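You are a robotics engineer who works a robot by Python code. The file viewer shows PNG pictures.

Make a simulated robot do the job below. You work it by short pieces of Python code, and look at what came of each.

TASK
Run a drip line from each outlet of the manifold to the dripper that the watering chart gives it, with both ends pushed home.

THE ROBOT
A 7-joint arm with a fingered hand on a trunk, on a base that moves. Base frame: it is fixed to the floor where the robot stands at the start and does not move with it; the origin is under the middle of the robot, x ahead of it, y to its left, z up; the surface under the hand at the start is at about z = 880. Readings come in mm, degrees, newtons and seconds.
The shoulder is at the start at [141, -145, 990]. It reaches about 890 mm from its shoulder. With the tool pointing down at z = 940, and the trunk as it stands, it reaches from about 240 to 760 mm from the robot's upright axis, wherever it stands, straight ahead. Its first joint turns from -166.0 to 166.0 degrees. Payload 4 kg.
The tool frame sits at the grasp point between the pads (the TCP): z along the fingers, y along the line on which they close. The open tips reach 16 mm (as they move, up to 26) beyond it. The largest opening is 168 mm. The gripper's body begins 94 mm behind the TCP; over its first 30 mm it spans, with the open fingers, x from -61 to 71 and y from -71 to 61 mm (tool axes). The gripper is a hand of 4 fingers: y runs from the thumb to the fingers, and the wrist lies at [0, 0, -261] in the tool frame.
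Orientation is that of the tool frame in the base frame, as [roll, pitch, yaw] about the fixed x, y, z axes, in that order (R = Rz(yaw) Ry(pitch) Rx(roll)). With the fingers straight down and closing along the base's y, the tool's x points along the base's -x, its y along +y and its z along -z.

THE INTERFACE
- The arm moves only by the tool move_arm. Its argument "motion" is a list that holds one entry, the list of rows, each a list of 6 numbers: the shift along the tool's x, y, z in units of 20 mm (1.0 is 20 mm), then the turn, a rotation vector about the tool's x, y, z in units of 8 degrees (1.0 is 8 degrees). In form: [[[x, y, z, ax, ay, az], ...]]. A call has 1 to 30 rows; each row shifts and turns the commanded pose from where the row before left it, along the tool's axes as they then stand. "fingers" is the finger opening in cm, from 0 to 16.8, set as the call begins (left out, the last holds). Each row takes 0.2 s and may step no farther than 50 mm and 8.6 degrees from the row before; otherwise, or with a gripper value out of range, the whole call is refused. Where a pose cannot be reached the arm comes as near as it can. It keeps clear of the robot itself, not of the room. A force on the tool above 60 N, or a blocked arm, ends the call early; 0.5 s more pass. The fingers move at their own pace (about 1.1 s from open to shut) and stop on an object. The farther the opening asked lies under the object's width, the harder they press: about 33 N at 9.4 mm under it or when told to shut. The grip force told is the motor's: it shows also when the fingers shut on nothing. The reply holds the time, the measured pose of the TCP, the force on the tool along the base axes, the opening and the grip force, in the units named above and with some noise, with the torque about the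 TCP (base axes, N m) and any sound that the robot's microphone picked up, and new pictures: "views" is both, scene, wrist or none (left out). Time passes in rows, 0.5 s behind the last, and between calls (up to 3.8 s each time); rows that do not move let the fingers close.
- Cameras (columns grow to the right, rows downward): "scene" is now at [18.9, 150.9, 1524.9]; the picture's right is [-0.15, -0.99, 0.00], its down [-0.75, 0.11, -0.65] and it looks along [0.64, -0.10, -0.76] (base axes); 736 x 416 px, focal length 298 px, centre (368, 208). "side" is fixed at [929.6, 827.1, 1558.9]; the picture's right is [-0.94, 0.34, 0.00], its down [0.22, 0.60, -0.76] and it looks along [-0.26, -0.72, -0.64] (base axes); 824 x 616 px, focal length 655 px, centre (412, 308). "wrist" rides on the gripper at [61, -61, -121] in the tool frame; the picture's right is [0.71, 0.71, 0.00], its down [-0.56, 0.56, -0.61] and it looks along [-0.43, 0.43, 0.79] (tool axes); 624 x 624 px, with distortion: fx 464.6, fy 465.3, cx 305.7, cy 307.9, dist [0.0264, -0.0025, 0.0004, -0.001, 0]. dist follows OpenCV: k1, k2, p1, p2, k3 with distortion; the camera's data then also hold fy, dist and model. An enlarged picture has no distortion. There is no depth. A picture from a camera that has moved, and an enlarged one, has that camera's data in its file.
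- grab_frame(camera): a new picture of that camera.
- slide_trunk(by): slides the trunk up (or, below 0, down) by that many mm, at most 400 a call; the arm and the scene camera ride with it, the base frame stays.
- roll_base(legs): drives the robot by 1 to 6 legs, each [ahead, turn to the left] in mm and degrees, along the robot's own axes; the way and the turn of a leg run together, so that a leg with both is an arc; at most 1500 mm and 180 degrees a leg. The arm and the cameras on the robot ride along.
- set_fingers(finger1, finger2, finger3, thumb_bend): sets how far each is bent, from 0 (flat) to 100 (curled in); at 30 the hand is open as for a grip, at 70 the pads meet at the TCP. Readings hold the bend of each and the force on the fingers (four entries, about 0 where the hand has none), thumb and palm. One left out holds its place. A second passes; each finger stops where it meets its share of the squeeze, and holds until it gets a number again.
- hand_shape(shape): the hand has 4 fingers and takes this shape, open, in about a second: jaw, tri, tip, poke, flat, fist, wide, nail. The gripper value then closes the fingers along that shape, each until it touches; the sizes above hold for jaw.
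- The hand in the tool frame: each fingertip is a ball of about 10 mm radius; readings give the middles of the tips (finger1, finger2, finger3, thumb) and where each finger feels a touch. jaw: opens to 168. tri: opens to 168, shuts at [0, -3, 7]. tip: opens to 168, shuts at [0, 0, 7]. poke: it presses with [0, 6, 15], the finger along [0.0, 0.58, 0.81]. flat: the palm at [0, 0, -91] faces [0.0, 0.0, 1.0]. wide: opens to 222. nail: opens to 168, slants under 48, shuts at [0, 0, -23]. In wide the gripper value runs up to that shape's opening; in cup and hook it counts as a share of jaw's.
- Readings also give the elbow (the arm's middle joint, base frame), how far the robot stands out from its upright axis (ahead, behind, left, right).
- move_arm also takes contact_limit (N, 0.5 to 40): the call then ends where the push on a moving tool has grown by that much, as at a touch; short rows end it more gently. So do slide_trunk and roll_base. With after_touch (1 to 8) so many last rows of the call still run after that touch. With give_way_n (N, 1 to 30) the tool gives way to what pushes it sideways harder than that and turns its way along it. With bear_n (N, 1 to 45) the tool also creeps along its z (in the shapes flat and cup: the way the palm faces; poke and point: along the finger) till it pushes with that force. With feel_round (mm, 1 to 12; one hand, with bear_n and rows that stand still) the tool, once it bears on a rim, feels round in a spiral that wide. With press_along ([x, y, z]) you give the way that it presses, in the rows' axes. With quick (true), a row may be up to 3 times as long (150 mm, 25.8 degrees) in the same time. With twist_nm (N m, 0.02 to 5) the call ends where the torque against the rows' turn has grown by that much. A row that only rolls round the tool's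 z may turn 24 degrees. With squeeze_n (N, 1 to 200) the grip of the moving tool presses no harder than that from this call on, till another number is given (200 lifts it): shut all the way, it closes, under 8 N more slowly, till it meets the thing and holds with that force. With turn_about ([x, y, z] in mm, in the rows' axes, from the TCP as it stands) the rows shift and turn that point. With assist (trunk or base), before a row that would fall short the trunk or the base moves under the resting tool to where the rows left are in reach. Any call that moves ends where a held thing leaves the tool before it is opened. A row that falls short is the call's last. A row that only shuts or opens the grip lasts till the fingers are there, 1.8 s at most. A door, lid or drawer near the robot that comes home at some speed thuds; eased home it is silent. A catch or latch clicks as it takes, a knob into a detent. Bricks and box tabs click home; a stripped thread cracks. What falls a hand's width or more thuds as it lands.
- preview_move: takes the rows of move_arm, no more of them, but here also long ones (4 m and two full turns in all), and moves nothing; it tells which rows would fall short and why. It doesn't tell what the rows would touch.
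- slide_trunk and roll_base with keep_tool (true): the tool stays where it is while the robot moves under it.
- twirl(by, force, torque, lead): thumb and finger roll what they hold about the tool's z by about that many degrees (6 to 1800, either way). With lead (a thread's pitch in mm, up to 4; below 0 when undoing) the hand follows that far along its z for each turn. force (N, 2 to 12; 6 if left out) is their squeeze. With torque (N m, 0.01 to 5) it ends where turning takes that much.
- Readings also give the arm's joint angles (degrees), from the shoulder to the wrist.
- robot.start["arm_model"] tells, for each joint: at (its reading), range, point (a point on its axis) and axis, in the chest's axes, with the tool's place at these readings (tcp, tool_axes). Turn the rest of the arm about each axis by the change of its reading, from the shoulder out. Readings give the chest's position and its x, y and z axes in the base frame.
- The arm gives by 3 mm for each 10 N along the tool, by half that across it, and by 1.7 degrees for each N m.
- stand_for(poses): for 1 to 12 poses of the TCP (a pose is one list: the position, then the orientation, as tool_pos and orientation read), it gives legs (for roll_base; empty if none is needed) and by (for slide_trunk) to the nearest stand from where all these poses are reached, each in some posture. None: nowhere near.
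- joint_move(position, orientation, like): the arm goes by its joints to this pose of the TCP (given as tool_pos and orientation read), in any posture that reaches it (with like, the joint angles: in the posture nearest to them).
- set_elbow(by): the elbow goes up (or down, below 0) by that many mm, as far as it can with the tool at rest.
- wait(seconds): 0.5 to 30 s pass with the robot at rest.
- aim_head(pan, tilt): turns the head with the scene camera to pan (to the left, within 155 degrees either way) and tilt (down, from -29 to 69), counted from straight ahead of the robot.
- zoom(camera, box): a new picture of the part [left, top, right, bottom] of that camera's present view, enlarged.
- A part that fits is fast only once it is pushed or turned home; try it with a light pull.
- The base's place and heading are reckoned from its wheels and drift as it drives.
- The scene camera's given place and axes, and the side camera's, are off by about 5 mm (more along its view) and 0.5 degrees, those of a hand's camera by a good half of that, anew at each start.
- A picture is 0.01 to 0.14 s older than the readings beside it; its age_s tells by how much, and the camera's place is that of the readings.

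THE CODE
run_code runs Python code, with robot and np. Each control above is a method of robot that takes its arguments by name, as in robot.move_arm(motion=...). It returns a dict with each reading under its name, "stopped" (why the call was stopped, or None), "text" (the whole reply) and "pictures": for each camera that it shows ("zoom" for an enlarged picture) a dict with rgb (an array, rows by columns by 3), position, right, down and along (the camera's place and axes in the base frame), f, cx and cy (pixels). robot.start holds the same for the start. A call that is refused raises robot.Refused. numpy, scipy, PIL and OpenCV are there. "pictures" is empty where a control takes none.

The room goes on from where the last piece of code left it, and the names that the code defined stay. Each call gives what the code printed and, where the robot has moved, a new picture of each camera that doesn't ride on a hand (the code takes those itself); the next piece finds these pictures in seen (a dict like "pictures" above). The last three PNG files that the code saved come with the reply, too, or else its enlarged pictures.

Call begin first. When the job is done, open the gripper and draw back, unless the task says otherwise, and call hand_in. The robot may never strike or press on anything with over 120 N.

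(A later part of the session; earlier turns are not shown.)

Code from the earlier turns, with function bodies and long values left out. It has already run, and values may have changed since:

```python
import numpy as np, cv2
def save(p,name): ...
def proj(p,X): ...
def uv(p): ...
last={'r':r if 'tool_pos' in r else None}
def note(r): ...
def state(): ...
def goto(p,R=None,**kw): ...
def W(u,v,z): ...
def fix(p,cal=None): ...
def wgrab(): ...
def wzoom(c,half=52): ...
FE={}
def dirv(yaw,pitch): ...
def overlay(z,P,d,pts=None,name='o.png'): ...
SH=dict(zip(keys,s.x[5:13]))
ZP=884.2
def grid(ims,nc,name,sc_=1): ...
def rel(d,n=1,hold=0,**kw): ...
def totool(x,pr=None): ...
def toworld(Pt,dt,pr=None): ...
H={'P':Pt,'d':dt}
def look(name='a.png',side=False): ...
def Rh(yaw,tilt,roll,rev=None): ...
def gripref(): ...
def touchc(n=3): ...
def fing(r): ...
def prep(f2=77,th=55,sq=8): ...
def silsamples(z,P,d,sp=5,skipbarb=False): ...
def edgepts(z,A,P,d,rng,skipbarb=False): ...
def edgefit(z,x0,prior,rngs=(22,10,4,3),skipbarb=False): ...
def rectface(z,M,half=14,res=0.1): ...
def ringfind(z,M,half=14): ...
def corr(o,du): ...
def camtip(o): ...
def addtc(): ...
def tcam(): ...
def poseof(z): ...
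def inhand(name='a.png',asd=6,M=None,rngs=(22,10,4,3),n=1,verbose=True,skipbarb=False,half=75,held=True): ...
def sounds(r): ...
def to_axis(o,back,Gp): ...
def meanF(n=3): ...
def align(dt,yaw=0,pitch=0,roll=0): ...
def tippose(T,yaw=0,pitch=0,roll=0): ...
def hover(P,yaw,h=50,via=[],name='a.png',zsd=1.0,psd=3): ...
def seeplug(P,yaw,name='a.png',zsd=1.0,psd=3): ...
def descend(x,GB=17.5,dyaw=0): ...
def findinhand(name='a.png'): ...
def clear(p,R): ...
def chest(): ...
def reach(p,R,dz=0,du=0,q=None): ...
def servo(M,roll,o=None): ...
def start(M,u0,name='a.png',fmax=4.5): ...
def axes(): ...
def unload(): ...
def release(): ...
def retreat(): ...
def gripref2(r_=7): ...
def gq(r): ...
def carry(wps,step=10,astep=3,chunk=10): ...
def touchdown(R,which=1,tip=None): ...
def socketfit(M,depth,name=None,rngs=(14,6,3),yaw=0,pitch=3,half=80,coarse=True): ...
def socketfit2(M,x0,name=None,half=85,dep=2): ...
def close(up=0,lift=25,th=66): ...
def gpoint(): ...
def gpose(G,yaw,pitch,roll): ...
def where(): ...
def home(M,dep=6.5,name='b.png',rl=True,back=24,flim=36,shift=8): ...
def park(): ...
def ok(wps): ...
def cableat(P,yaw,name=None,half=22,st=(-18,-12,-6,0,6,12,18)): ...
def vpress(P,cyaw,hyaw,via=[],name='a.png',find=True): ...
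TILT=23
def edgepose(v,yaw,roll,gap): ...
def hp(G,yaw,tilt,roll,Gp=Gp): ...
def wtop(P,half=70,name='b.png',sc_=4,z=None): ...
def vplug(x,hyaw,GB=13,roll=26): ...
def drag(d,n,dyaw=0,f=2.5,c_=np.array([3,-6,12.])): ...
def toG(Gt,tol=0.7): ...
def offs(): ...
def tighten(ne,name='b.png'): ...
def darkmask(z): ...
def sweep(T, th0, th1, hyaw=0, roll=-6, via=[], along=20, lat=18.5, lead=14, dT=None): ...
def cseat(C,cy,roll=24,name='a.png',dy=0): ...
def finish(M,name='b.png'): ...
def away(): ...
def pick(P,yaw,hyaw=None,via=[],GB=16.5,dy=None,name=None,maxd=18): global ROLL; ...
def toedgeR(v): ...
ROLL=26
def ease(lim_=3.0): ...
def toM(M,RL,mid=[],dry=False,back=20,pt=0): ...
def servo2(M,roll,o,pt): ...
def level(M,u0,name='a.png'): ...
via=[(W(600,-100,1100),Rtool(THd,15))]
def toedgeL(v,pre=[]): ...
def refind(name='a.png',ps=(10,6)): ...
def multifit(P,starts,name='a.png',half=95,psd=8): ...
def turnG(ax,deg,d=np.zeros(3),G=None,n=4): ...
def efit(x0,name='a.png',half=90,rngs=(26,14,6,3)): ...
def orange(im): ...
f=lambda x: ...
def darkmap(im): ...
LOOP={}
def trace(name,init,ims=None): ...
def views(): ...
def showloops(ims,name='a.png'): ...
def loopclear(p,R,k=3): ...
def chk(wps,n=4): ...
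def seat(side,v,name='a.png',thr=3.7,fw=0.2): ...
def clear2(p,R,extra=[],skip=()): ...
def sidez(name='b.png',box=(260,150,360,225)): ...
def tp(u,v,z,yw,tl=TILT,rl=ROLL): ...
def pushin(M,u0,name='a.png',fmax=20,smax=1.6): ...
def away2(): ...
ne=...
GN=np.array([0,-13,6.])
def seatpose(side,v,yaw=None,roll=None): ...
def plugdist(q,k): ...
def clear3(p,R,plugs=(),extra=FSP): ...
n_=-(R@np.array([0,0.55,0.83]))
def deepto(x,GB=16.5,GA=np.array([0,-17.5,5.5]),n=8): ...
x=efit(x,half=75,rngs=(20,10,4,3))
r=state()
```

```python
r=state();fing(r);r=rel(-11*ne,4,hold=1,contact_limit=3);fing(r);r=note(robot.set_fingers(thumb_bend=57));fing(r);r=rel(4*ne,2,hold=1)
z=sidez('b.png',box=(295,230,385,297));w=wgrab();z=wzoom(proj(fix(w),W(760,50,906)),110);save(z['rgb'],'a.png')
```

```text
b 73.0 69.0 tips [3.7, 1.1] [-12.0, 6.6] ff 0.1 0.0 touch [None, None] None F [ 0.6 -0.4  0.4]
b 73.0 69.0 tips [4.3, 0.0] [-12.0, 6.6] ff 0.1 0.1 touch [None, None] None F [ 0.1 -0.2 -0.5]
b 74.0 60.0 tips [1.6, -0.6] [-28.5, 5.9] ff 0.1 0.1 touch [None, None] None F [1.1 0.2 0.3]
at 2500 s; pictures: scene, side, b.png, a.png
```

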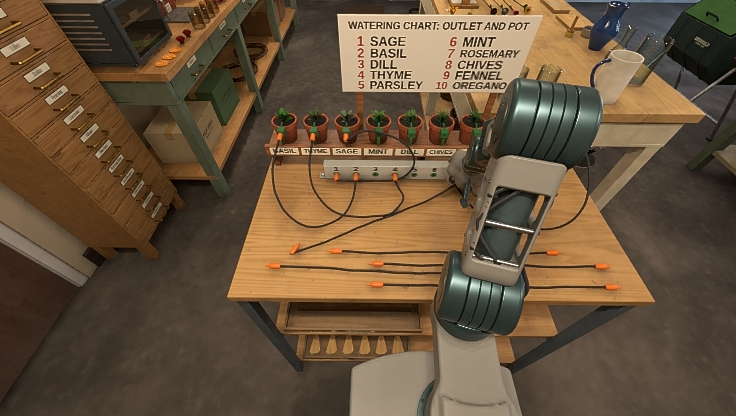

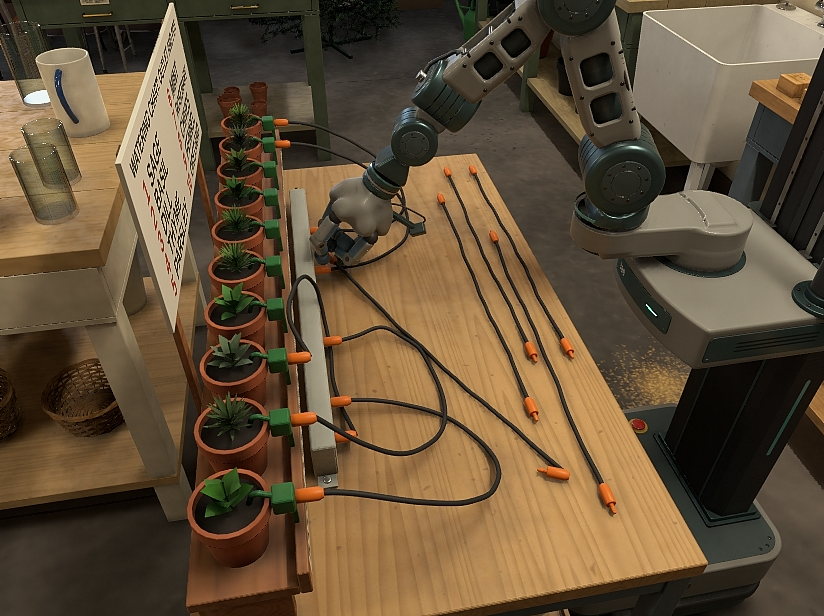

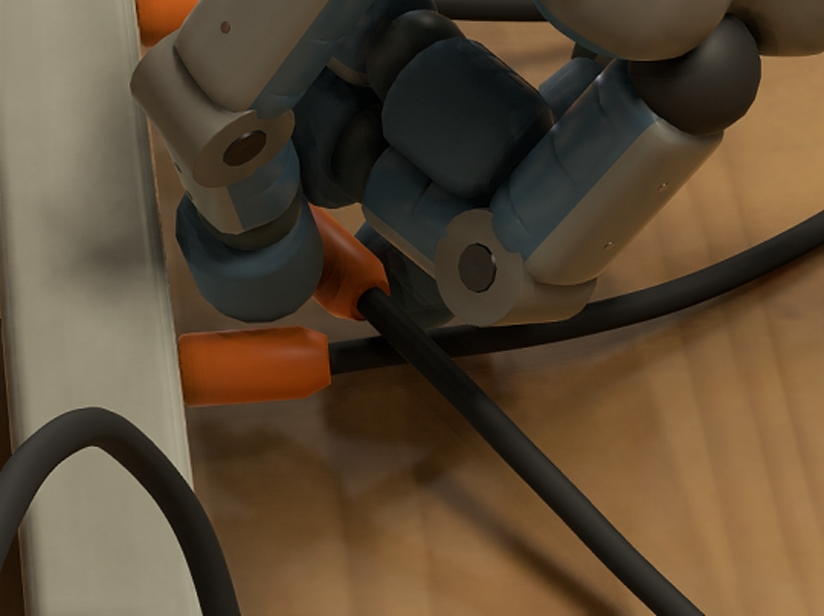

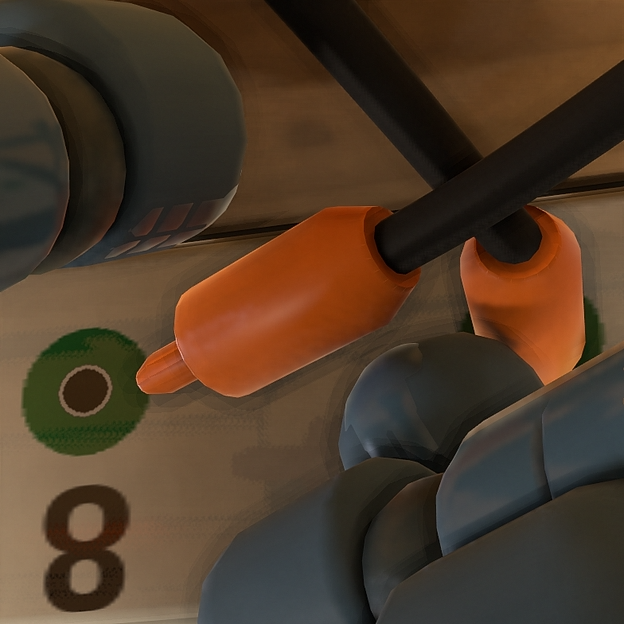

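```python
prep(78,56,8);x=efit(x,half=75,rngs=(30,20,10,4,3),name=None)
r=deepto(x,GB=16.3,GA=np.array([0,-19.3,2.6]),n=3);fing(r);x=efit(x,half=75,rngs=(20,10,4,3),name=None)
r=note(robot.set_fingers(thumb_bend=66));fing(r);r=state();fing(r);o=refind('a.png')
```

```text
f2 [760.1  57.1 920.4] th [742.2  36.3 896. ] G [756.2  48.1 905.8] [  0.  -17.9   6.5]
[762.   37.7 907.5] [-61.5   5.7] 190 GB 13.041246635862626 offs 5.5
move [ 1.3  4.3 -2.6]
b 77.0 56.0 tips [-3.7, -3.8] [-38.7, 7.4] ff 0.0 0.1 touch [None, None] None F [-0.2 -0.  -0.3]
  f2 [760.6  62.2 917.3] th [742.7  41.5 892.9] G [754.1  52.9 904.8] [  0.  -19.    3.3]
[761.9  38.5 906.1] [-61.5   4.9] 182 GB 17.482256079965488 offs 2.1
b 77.0 63.0 tips [-4.1, -5.3] [-29.3, 9.2] ff 2.0 2.0 touch [[0.8, -10.3, -2.6], [-0.3, -23.1, 4.3]] 14.6 F [-0.6 -0.2 -0.6]
b 77.0 64.0 tips [-3.2, -5.3] [-26.7, 8.5] ff 6.2 6.2 touch [[1.5, -8.8, -1.9], [-0.9, -22.4, 5.1]] 15.5 F [-0.6 -0.1  0.3]
inhand tip [-19.4 -20.1  -1.7] yaw,pitch [-57.6   5.6] GB 6.1 G-c [-2.4 -3.7 -8.8] n 71 39
  f2 [760.1  62.5 918.8] th [751.8  47.7 897.5] G [748.   53.8 913.8] [  0.  -18.8  -7.5]
GB 8.328753075371248 offs -9.8 39 [-57.6   5.6] face [752.   47.6 914.4]
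at 2507 s; pictures: scene, side, a.png
```

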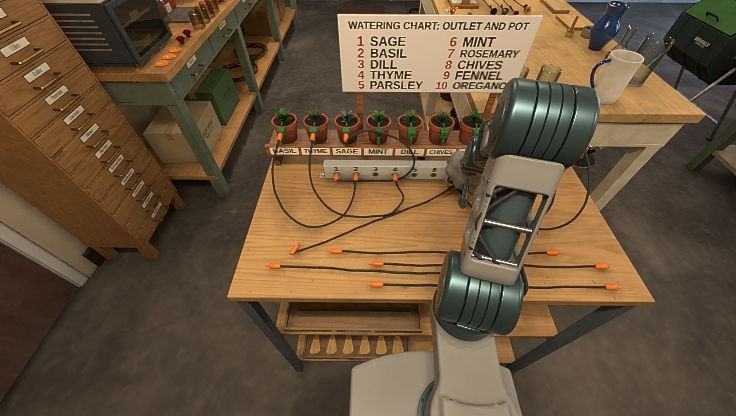

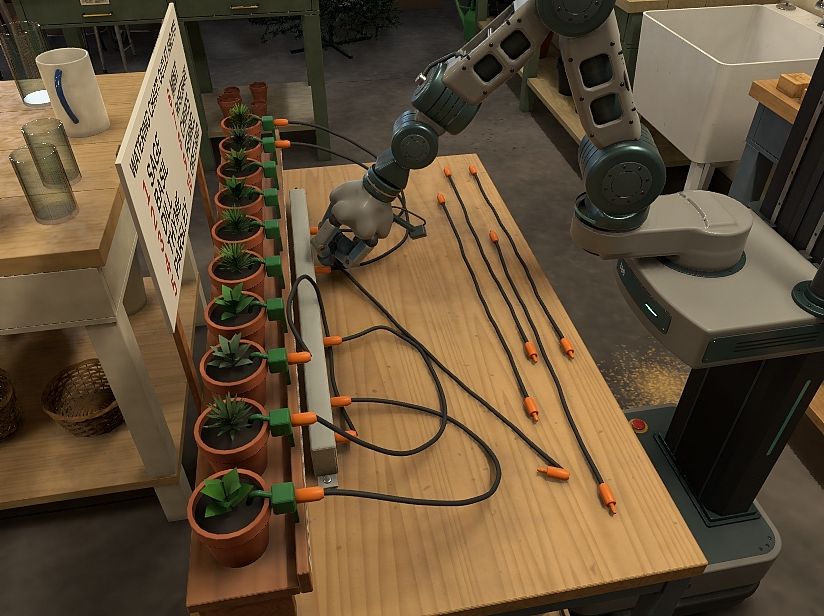

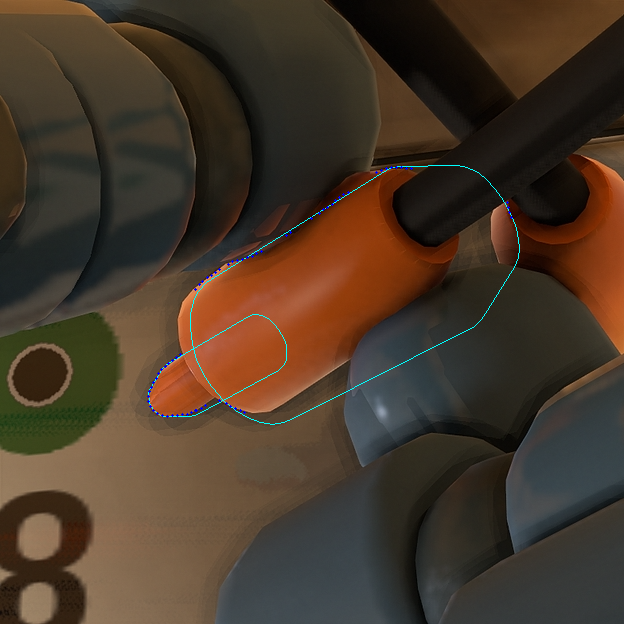

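```python
x=efit(np.r_[W(766,41,907.5),-55,7],half=75,rngs=(24,14,6,3),name=None)
if -0.6<offs()<3.8 and gpoint()[1]<20:
    r=rel([0,0,0],1,squeeze_n=13)
    for tb in (68,69,69):
        r=note(robot.set_fingers(thumb_bend=tb));fing(r)
        if r['finger forces'][4]>9: break
    r=rel(10*ne,3,hold=2);fing(r);o=inhand('a.png',rngs=(22,10,4,3));where();print(offs(),gq(r))
```

```text
f2 [760.1  62.4 918.8] th [751.9  47.6 897.5] G [756.9  54.7 905.7] [  0.  -15.6   4.1]
[766.5  41.4 908.3] [-54.7   9. ] 119 GB 17.650996801918822 offs 1.8
b 76.0 67.0 tips [-1.9, -4.3] [-22.7, 10.7] ff 11.5 11.4 touch [[0.1, -7.6, 0.6], [0.2, -18.5, 5.1]] 11.8 F [-0.8  0.8  0.2]
b 76.0 67.0 tips [-0.5, -3.3] [-22.5, 9.7] ff 11.0 11.2 touch [[0.2, -6.1, 0.5], [0.2, -17.8, 6.2]] 13.0 F [1.2 0.  0.3]
Traceback (most recent call last):
  File "code258", line 7, in <module>
    r=rel(10*ne,3,hold=2);fing(r);o=inhand('a.png',rngs=(22,10,4,3));where();print(offs(),gq(r))
                                    ~~~~~~^^^^^^^^^^^^^^^^^^^^^^^^^^
  File "code58", line 18, in inhand
    x,sdv,pts,nq=edgefit(zw,x0,prior,rngs,skipbarb);pr=poseof(zw);Pt,dt=totool(x,pr)
                 ~~~~~~~^^^^^^^^^^^^^^^^^^^^^^^^^^^
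  File "code55", line 32, in edgefit
    if len(pts)<15: raise RuntimeError('few edges')
                    ^^^^^^^^^^^^^^^^^^^^^^^^^^^^^^^
RuntimeError: few edges
at 2511 s; pictures: scene, side, 4342_zoom.png, 4349_zoom.png
```

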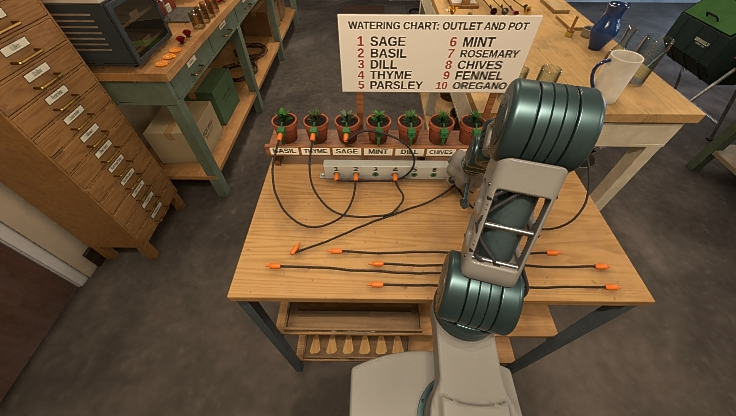

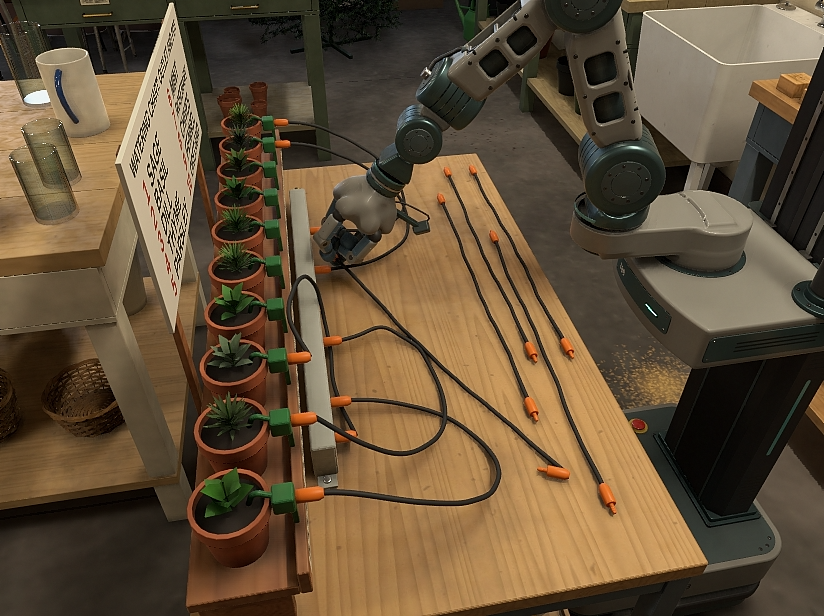

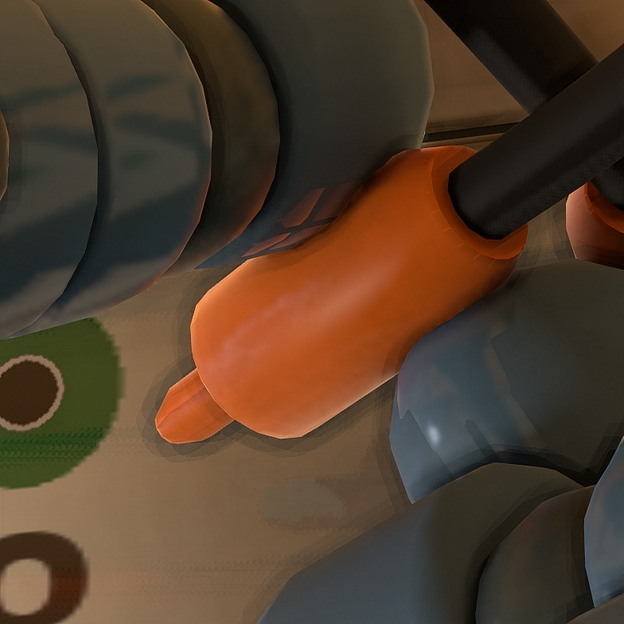

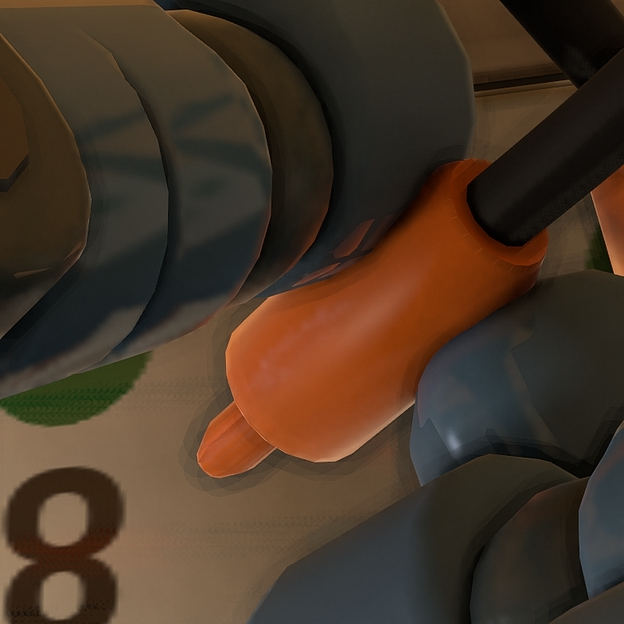

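```python
r=rel(W(-25,5,28),5,hold=1);fing(r)
H['P']=H['P']+np.array([0,4,0.5]);o=refind('a.png');print(gq(last['r']),H['d'])
```

```text
b 76.0 67.0 tips [-0.5, -3.3] [-22.5, 9.7] ff 10.9 11.1 touch [[-0.3, -5.7, 0.1], [0.3, -18.1, 5.6]] 13.6 F [-0.5 -0.4  0.1]
inhand tip [ -3.9 -23.9 -14. ] yaw,pitch [-62.7  -2.4] GB -12.2 G-c [ -4.3 -11.7 -17.4] n 24 16
  f2 [732.7  67.1 955.4] th [724.6  53.9 935. ] G [709.9  55.3 955.5] [  0.  -23.  -15.6]
GB -7.682116157411555 offs -22.0 16 [-62.7  -2.4] face [705.3  61.3 956.8]
[-5.5  3.7] [-0.9 -0.2  0.4]
at 2513 s; pictures: scene, side, a.png
```

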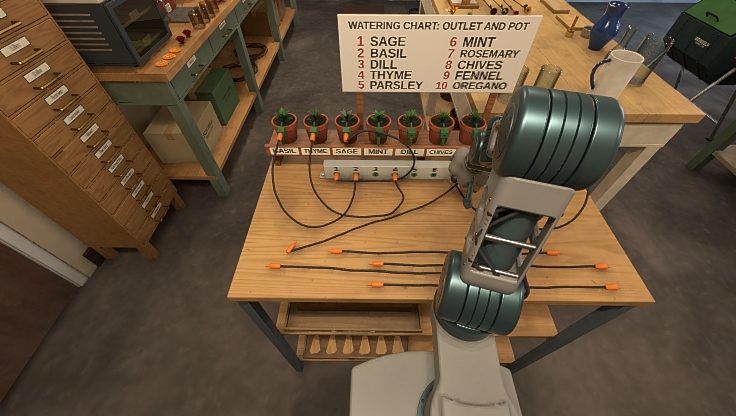

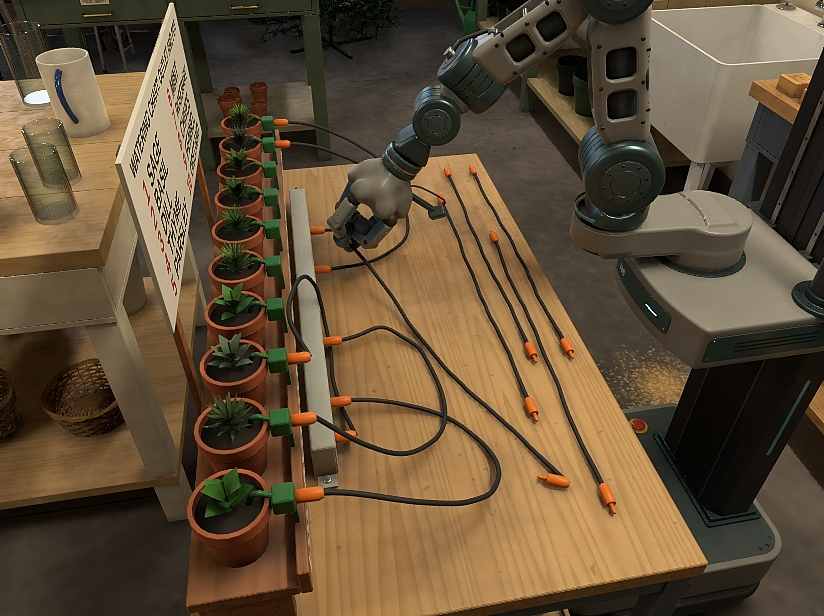

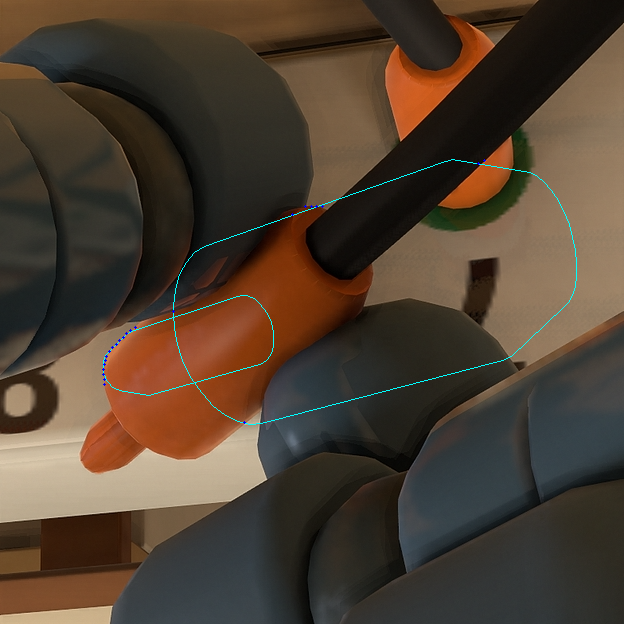

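```python
def robustfit(name='a.png',half=85):
    w=fix(wgrab());pr=poseof(w);p,R=pr;zw=fix(wzoom(proj(w,p+R@np.array([-6,-12,7.])),half));pr=poseof(zw);res=[]
    starts=[(H['P'],H['d'])] if np.linalg.norm(gpoint()[0]-[0,-13,6])<10 else []
    for G in ([0,-13,5],[0,-10.5,9],[0,-15.5,2]):
        for d in ([-0.93,0.17,0.32],[-0.98,0.05,0.18],[-0.95,-0.05,0.3]):
            for GB in (15,19):
                d_=np.array(d)/np.linalg.norm(d);starts.append((np.array(G)+GB*d_,d_))
    for P_,d_ in starts:
        x0=toworld(P_,d_,pr);prior=lambda x:[(x[3]-x0[3])/10,(x[4]-x0[4])/10]+list((x[:3]-x0[:3])/4)
        try: x,sdv,pts,nq=edgefit(zw,x0,prior,(28,16,8,4,3))
        except RuntimeError: continue
        res.append((nq,x,pts))
        if nq>=85 and nq>0.93*len(pts): break
    nq,x,pts=max(res,key=lambda a:a[0]);H['P'],H['d']=totool(x,pr);im=overlay(zw,x[:3],dirv(*x[3:]),pts,name)
    print('fit',nq,len(pts),'tries',len(res),'yaw,pitch',x[3:],'G',gpoint()[0],'GB',round(gpoint()[1],1),'offs',offs(),'d',np.round(H['d'],2).tolist())
    return dict(x=x,z=zw,nq=nq,im=im,tip=x[:3]+SH['Lb']*dirv(*x[3:]))
def findinhand(name='a.png'):
    if touchc(1) is None: raise RuntimeError('not held')
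    return robustfit(name)
def refind(name='a.png'): state();return robustfit(name)
o=refind('a.png')
```

```text
fit 86 87 tries 1 yaw,pitch [-52.2  13.1] G [  0.  -12.1   5.2] GB 18.1 offs 1.4 d [-0.97, 0.08, 0.21]
at 2514 s; pictures: scene, side, a.png
```

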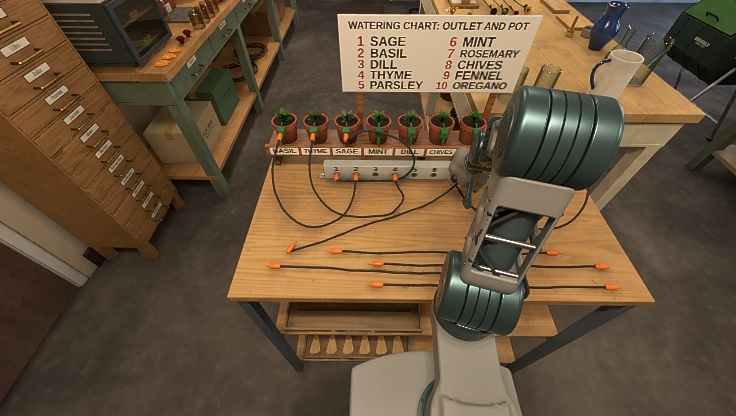

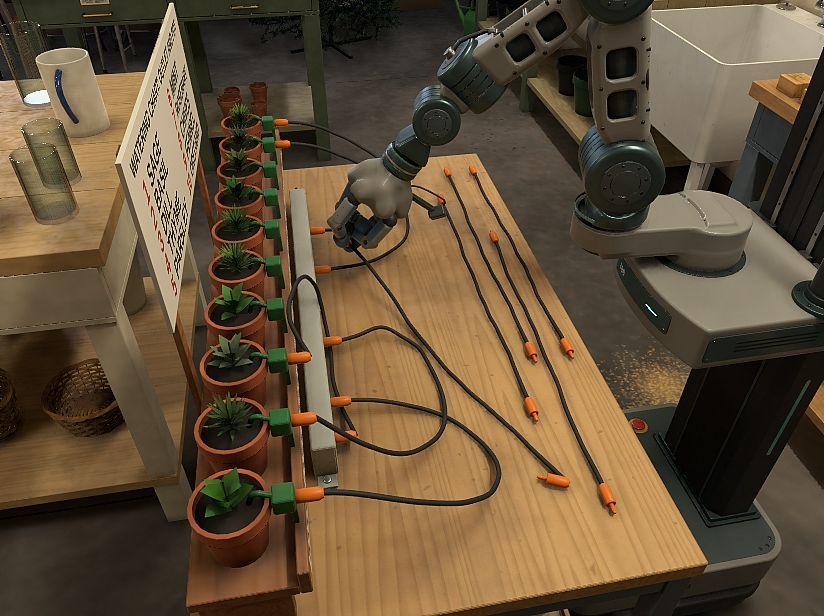

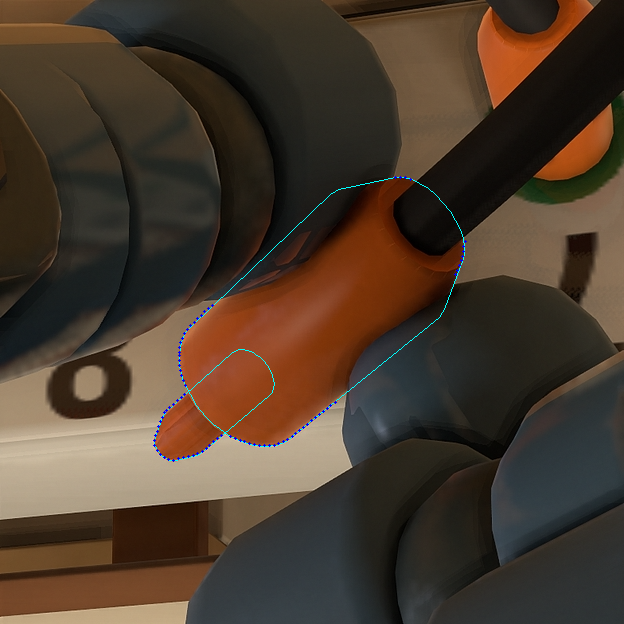

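```python
LOOP['c4']=np.array([W(*a) for a in [(757,251,902),(730,243,900),(700,235,895),(670,255,886),(640,280,881),(630,330,881),(630,380,888),(645,430,905),(680,475,950),(740,492,995),(801,494,1017)]])
from scipy.interpolate import splprep,splev
def smooth(C,n=80): t,_=splprep(C.T,s=0,k=3);return np.array(splev(np.linspace(0,1,n),t)).T
LOOP['c4']=smooth(LOOP['c4'])
M=FE['M6'];RL=0
mid=[gpose(W(715,95,940),-25,9,-10),gpose(W(710,128,918),-3,9,0)]
chk(mid+[tippose(M+W(-42,0,4),0,9,RL),tippose(M+W(8,0,0),0,9,RL)])
o=toM(M,RL,mid,pt=9);print(H['d'])
```

```text
((60.4, (-16, 0, -25), 'manifold'), (28, 'c7', (0, -24, 11)))
    ((52.7, (-40, 0, -42), 'manifold'), (37, 'c7', (0, -24, 11)))
    ((39.2, (40, 0, -39), 'table'), (42, 'c7', (0, -40, -15)))
    ((-0.2, (-28, 0, -33), 'manifold'), (18, 'c1', (0, 46, -38)))
OK
[(62.4, (-16, 0, -25), 'manifold'), (52.7, (-40, 0, -42), 'manifold'), (39.2, (40, 0, -39), 'table'), (21.6, (-40, 0, -42), 'manifold'), (-3.0, (-28, 0, -33), 'manifold')] OK
  c [741.4  82.6 943.9] ff 11.0 11.1 13.4 [-5.4  3.1] F [-0.2 -0.  -0.6]
  c [742.1 132.2 904.7] ff 10.9 11.0 13.1 [-5.8  1.8] F [ 0.6  0.3 -0.1]
  c [763.5 131.6 901.2] ff 11.9 12.7 14.0 [-6.6  4.5] F [ 0.4 -0.2  1.1]
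inhand tip [-29.2  -9.9  11.1] yaw,pitch [-1.   9.1] GB 18.5 G-c [ 0.3 -0.   1.3] n 72 71
 hole-M [ 0.   0.1 -0.5] 0.87 tip-hole [-22.1   0.    0.4]
[-1.   0.1  0.2]
at 2521 s; pictures: scene, side, b.png
```

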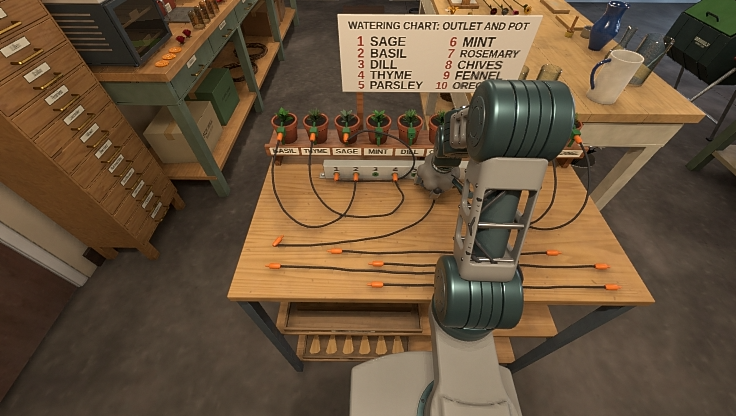

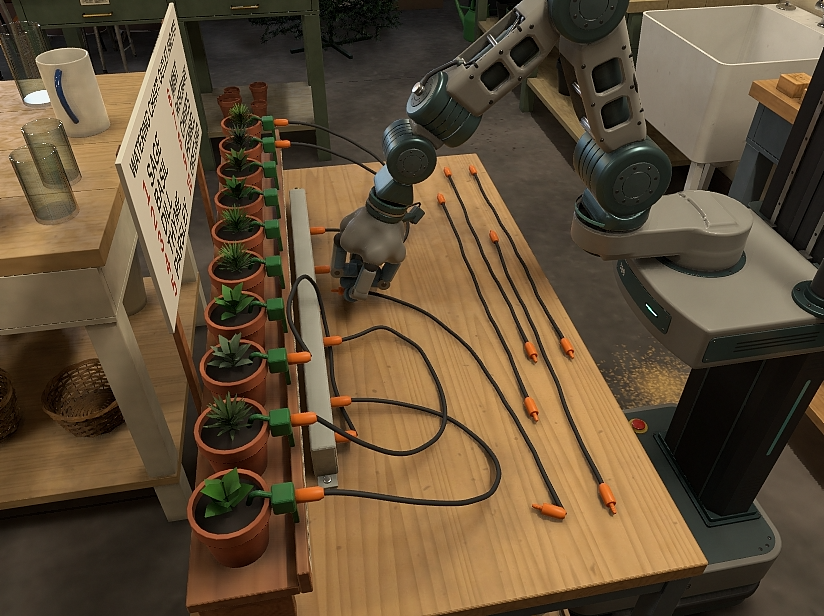

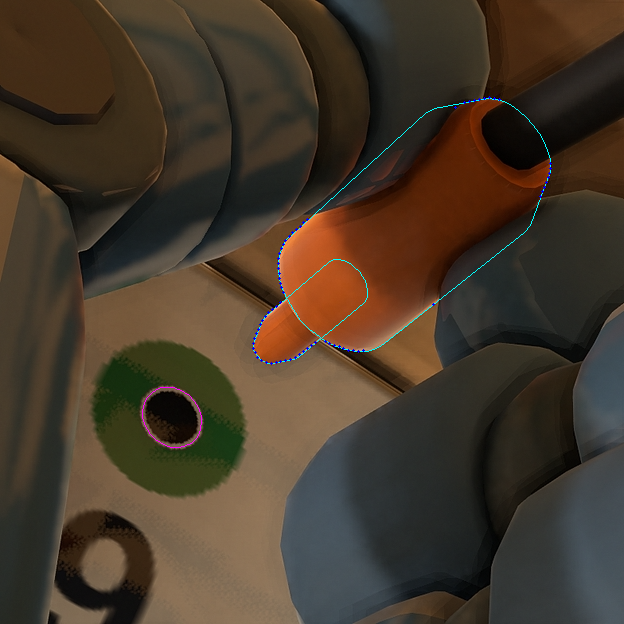

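```python
def level(M,u0,name='a.png'):
    r=rel(W(3.8-u0,0,0),12,contact_limit=4);fing(r);ims=[]
    for i in range(7):
        o=inhand(None,M=M,rngs=(12,4,3),skipbarb=True,verbose=False);dep=uv(o['tip']-M);F=uv(np.array(last['r']['contact_force']));print('  depth',dep,o['x'][3:],o['nq'],F)
        if i==0: ims.append(o['im'])
        if dep[0]<2.5:
            if F[0]<-2.8 and dep[0]<1.5: break
            r=rel(W(min(3.8-dep[0],2),0,0),3,hold=1,contact_limit=4);continue
        if abs(o['x'][4])<3: break
        dz=np.clip(0.5*o['x'][4],-2.2,2.2)
        r=rel(W(np.clip(3.8-dep[0],-0.5,0.7),np.clip(0.5*o['x'][3],-1,1),dz),2,hold=2)
    ims.append(o['im']);grid(ims,2,name);return o,dep[0]
RL=4;goto(*tippose(o['hole']+W(-16,0,0),0,8,RL),check=False);o=inhand(None,M=M,half=85)
o,u0=servo2(M,RL,o,8);o,dep=level(M,u0,name='b.png')
if dep>2.5: o,dep,snap=pushin(M,2.0); print(dep,snap)
```

```text
inhand tip [-29.3  -9.9  11.2] yaw,pitch [0.3 8.4] GB 18.4 G-c [0.4 0.8 1.6] n 75 74
 hole-M [-0.   0.   0.6] 0.84 tip-hole [-15.3   1.   -0. ]
  tip-hole [-9.1  0.  -0.4] 0.87 94 [0.1 8.6]
  tip-hole [-4.2  0.2  0.8] 0.68 90 [0.1 8.7]
b 76.0 67.0 tips [-1.2, -4.1] [-21.9, 10.2] ff 10.3 10.0 touch [[-0.4, -5.9, -0.8], [0.4, -16.7, 5.3]] 12.4 F [-1.4  0.8 -1.2]
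  depth [ 3.3 -0.2 -0.5] [1.7 7.4] 57 [-1.7  0.6 -0.2]
  depth [ 3.9  0.8 -0.1] [0.3 4.8] 51 [-0.9 -1.  -0.9]
  depth [ 5.8 -0.9 -1.9] [0.4 1.5] 53 [-1.6 -0.7 -1.3]
b 76.0 67.0 tips [0.3, -3.4] [-21.9, 10.2] ff 9.3 11.0 touch [[1.1, -5.8, -0.6], [-1.4, -16.9, 5.9]] 13.1 F [-2.9 -0.6 -2.7]
  depth [ 5.2  1.3 -1.4] [ 0.5 -0.1]
  depth [ 7.8 -0.  -1.1] slip [-0.8 -0.4  0.6] [ 0.2 -0.7] F [-3.3 -0.7 -2.3] ff [0.0, 9.4] [-6.8  1.6] [] 58
  depth [ 6.1 -0.3 -1.1] slip [-1.5 -0.4  1.4] [ 1.  -0.2] F [-4.3 -0.1 -1.7] ff [0.1, 9.7] [-6.1  2.5] [] 61
  depth [ 6.5 -0.2 -1.2] slip [-1.5 -0.3  1.6] [1.1 0.7] F [-5.6 -0.3 -2. ] ff [0.1, 9.8] [-6.7  2.4] [] 60
  depth [ 6.4  0.3 -0.7] slip [-2.1 -0.5  2.5] [1. 2.] F [-6.9 -0.5 -1. ] ff [0.0, 10.1] [-5.5  3.3] [] 63
6.365174435997098 False
at 2542 s; pictures: scene, side, b.png, a.png
```

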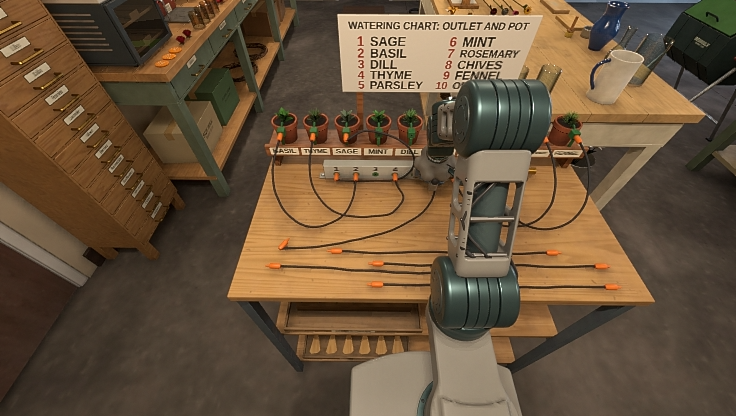

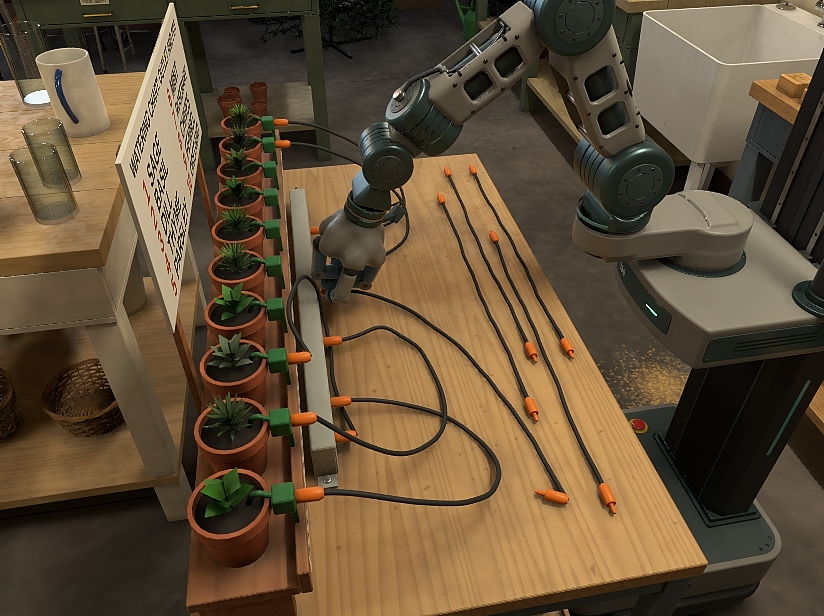

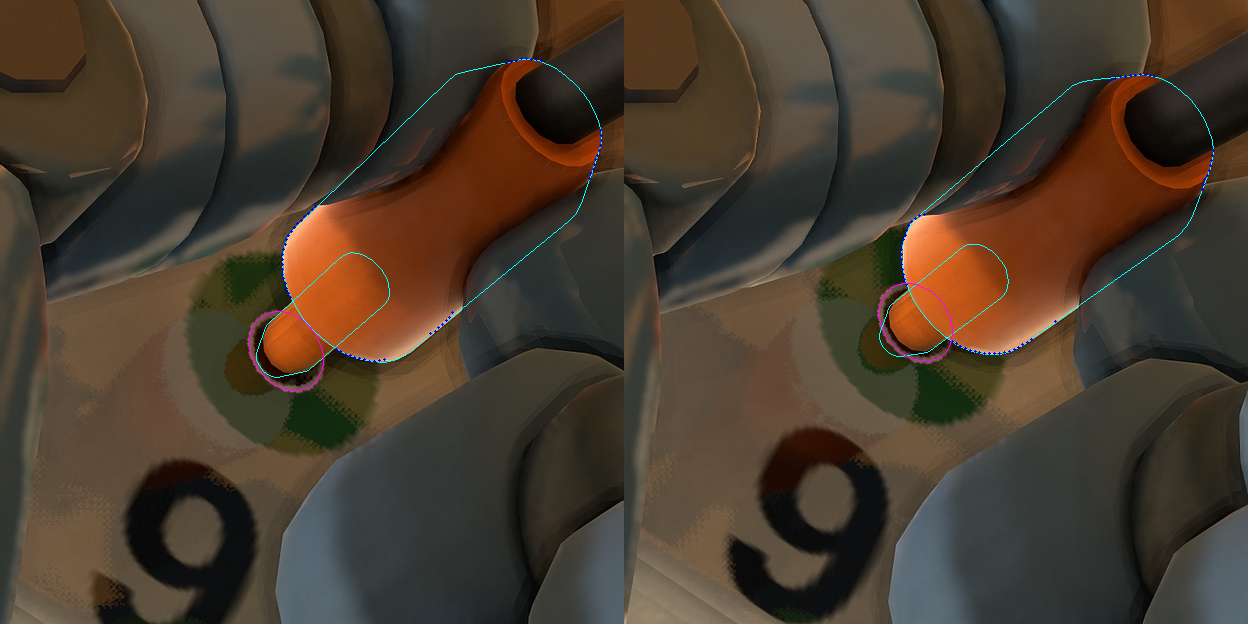

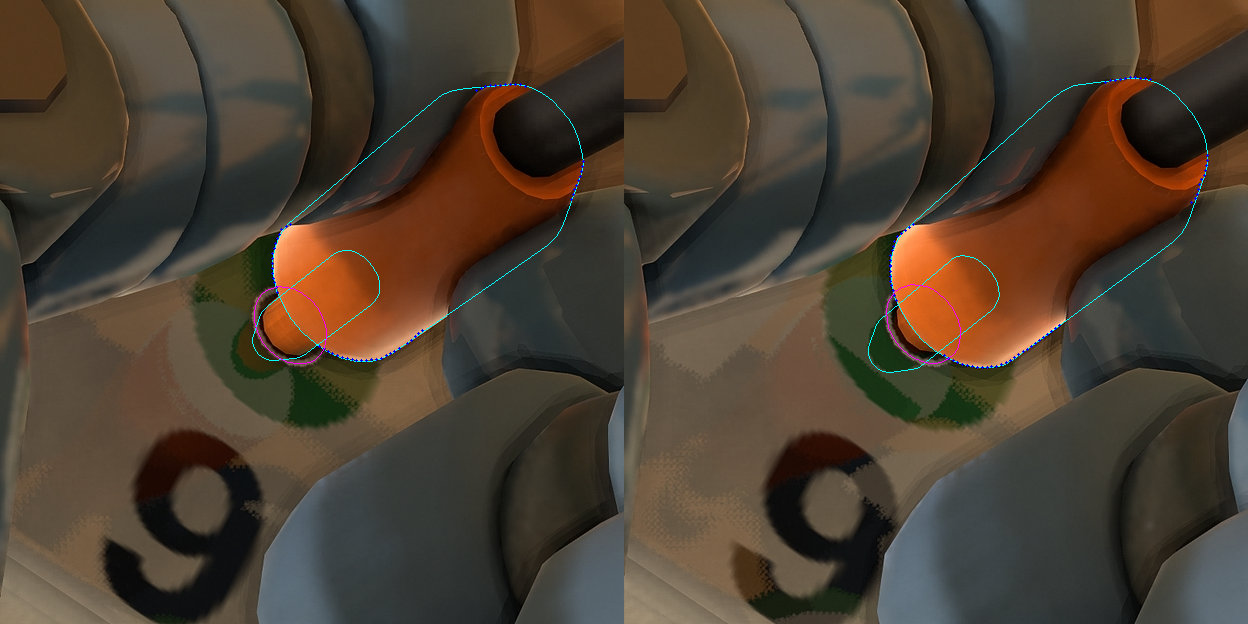

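```python
snap=home(M,6.5,shift=8)
if snap: away();park();z=look('a.png')
```

```text
socket: face-M [-6.5  0.3 -0.6] yaw,pitch [1.2 3. ] n 107 107
  to taper [ 1.5 -0.6 -1.2]
b 76.0 68.0 tips [-1.7, -3.0] [-21.9, 11.4] ff 13.5 13.2 touch [[-1.8, -6.9, 1.3], [-2.4, -17.3, 8.5]] 12.7 F [-3.4 -2.   1.3]
   [ 0.3  0.4 -0.2] F [-6.4 -0.9  0.8] [0.0, 13.8] 12.2 []
   [ 0.8  0.2 -0.5] F [-10.4   0.3   0.9] [0.1, 15.9] 13.2 []
   [ 1.3 -1.3 -0.5] F [-16.2   0.2   0.9] [0.0, 17.6] 12.6 []
   [ 5.5 -0.6  0.2] F [-12.1  -0.2   0.8] [0.0, 16.2] 12.7 ['heard: snap']
   [ 5.6 -0.5  0. ] F [-12.5  -0.5   1.5] [0.0, 16.3] 13.0 []
   [ 5.8 -0.6  0.2] F [-14.8   0.4   1.9] [0.0, 17.9] 12.3 []
   [ 5.3 -1.4  0.4] F [-17.   -0.    1.1] [0.0, 17.9] 14.2 []
socket: face-M [-0.1  0.2 -1. ] yaw,pitch [-0.3  0.3] n 120 119
SNAP
at 2579 s; pictures: scene, side, b.png, a.png
```

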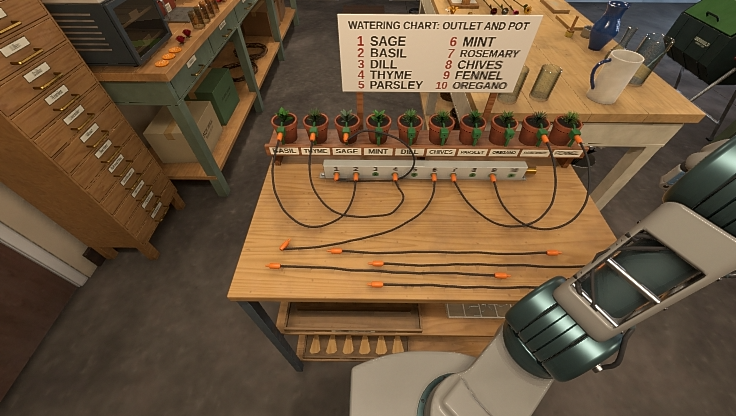

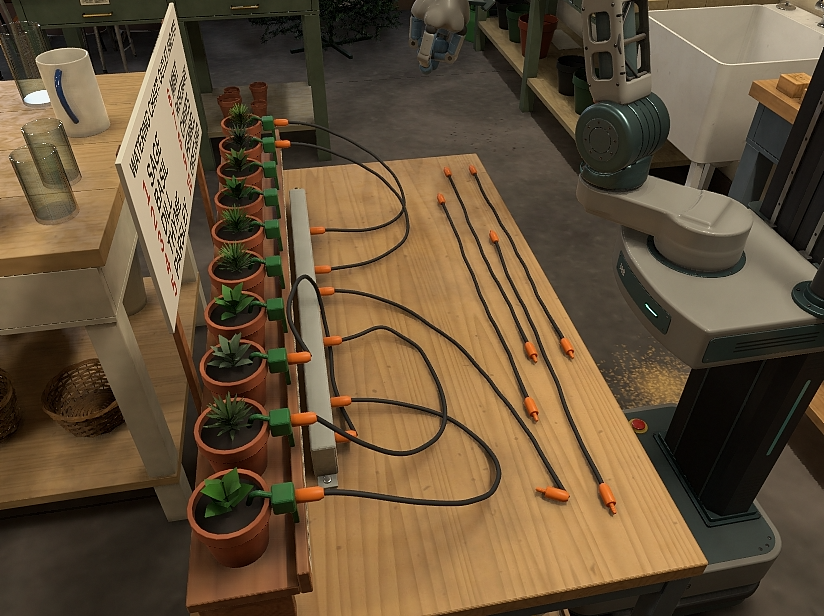

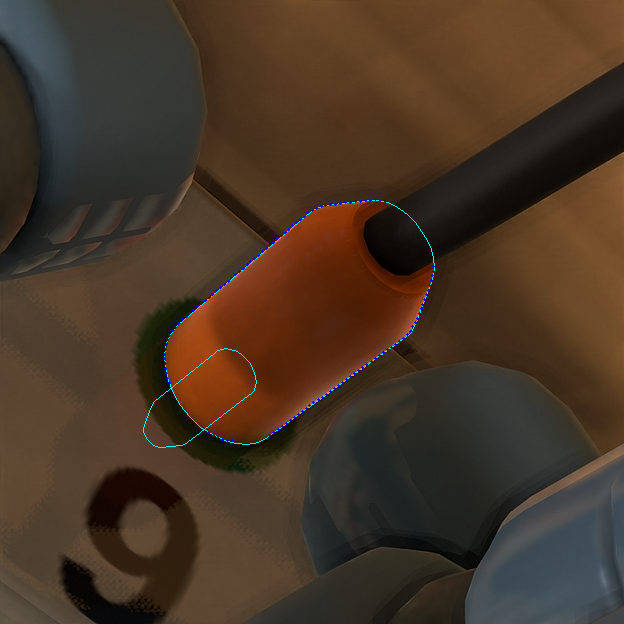

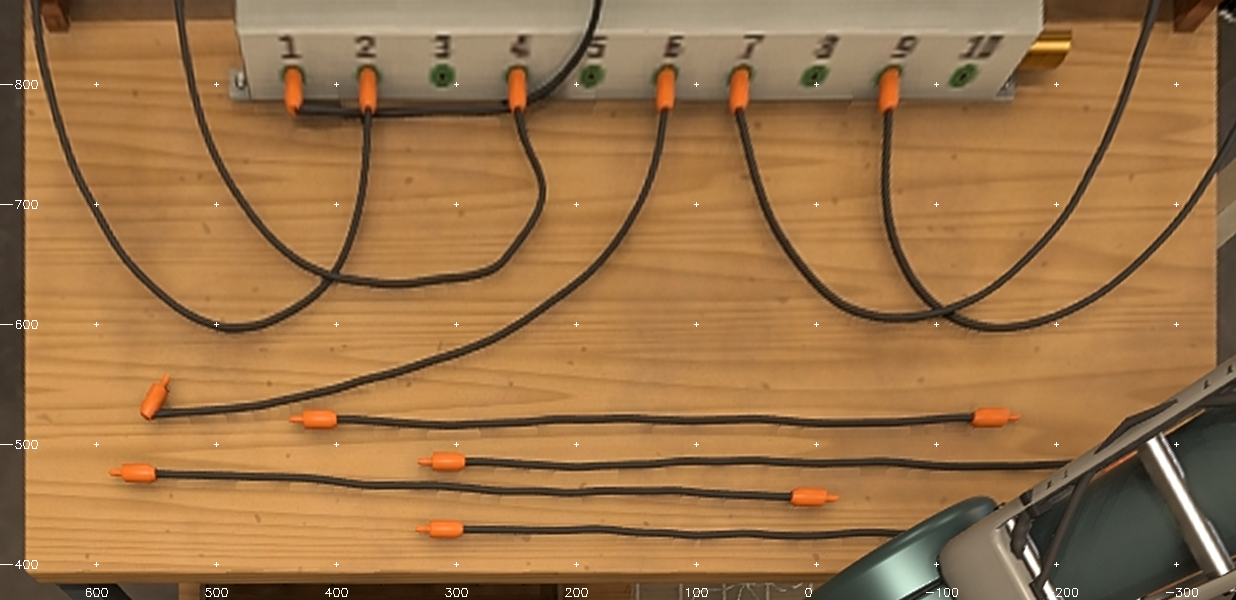

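```python
LOOP['c6']=smooth(np.array([W(*a) for a in [(757,131,902),(710,138,892),(660,165,882),(615,225,880),(575,310,880),(545,400,880),(527,500,880),(526,552,884)]]))
Rg=Rh(-88,TILT,ROLL);p_=W(520,-145,ZP)-Rg@gripref();print(loopclear(p_,Rg,1))
for v in (-150,-100,-40):
  for rl in (8,13):
    R=Rh(-90,TILT,rl);p=W(391,v,884)-R@GN
    print(v,rl,ok(via+[(W(520,-130,1000),Rh(-60,22,18)),(p_+[0,0,50],Rg),(p_,Rg),(p_+[0,0,30],Rg),(p+[0,0,25],R),(p+[0,0,-8],R),(p+[0,0,40],R),(W(560,-50,990),Rh(-50,23,5))]))
```

```text
[(-7, 'c7', (0, 47, -70))]
-150 8 OK
-150 13 OK
-100 8 OK
-100 13 OK
-40 8 OK
-40 13 OK
at 2579 s; pictures: scene, side
```

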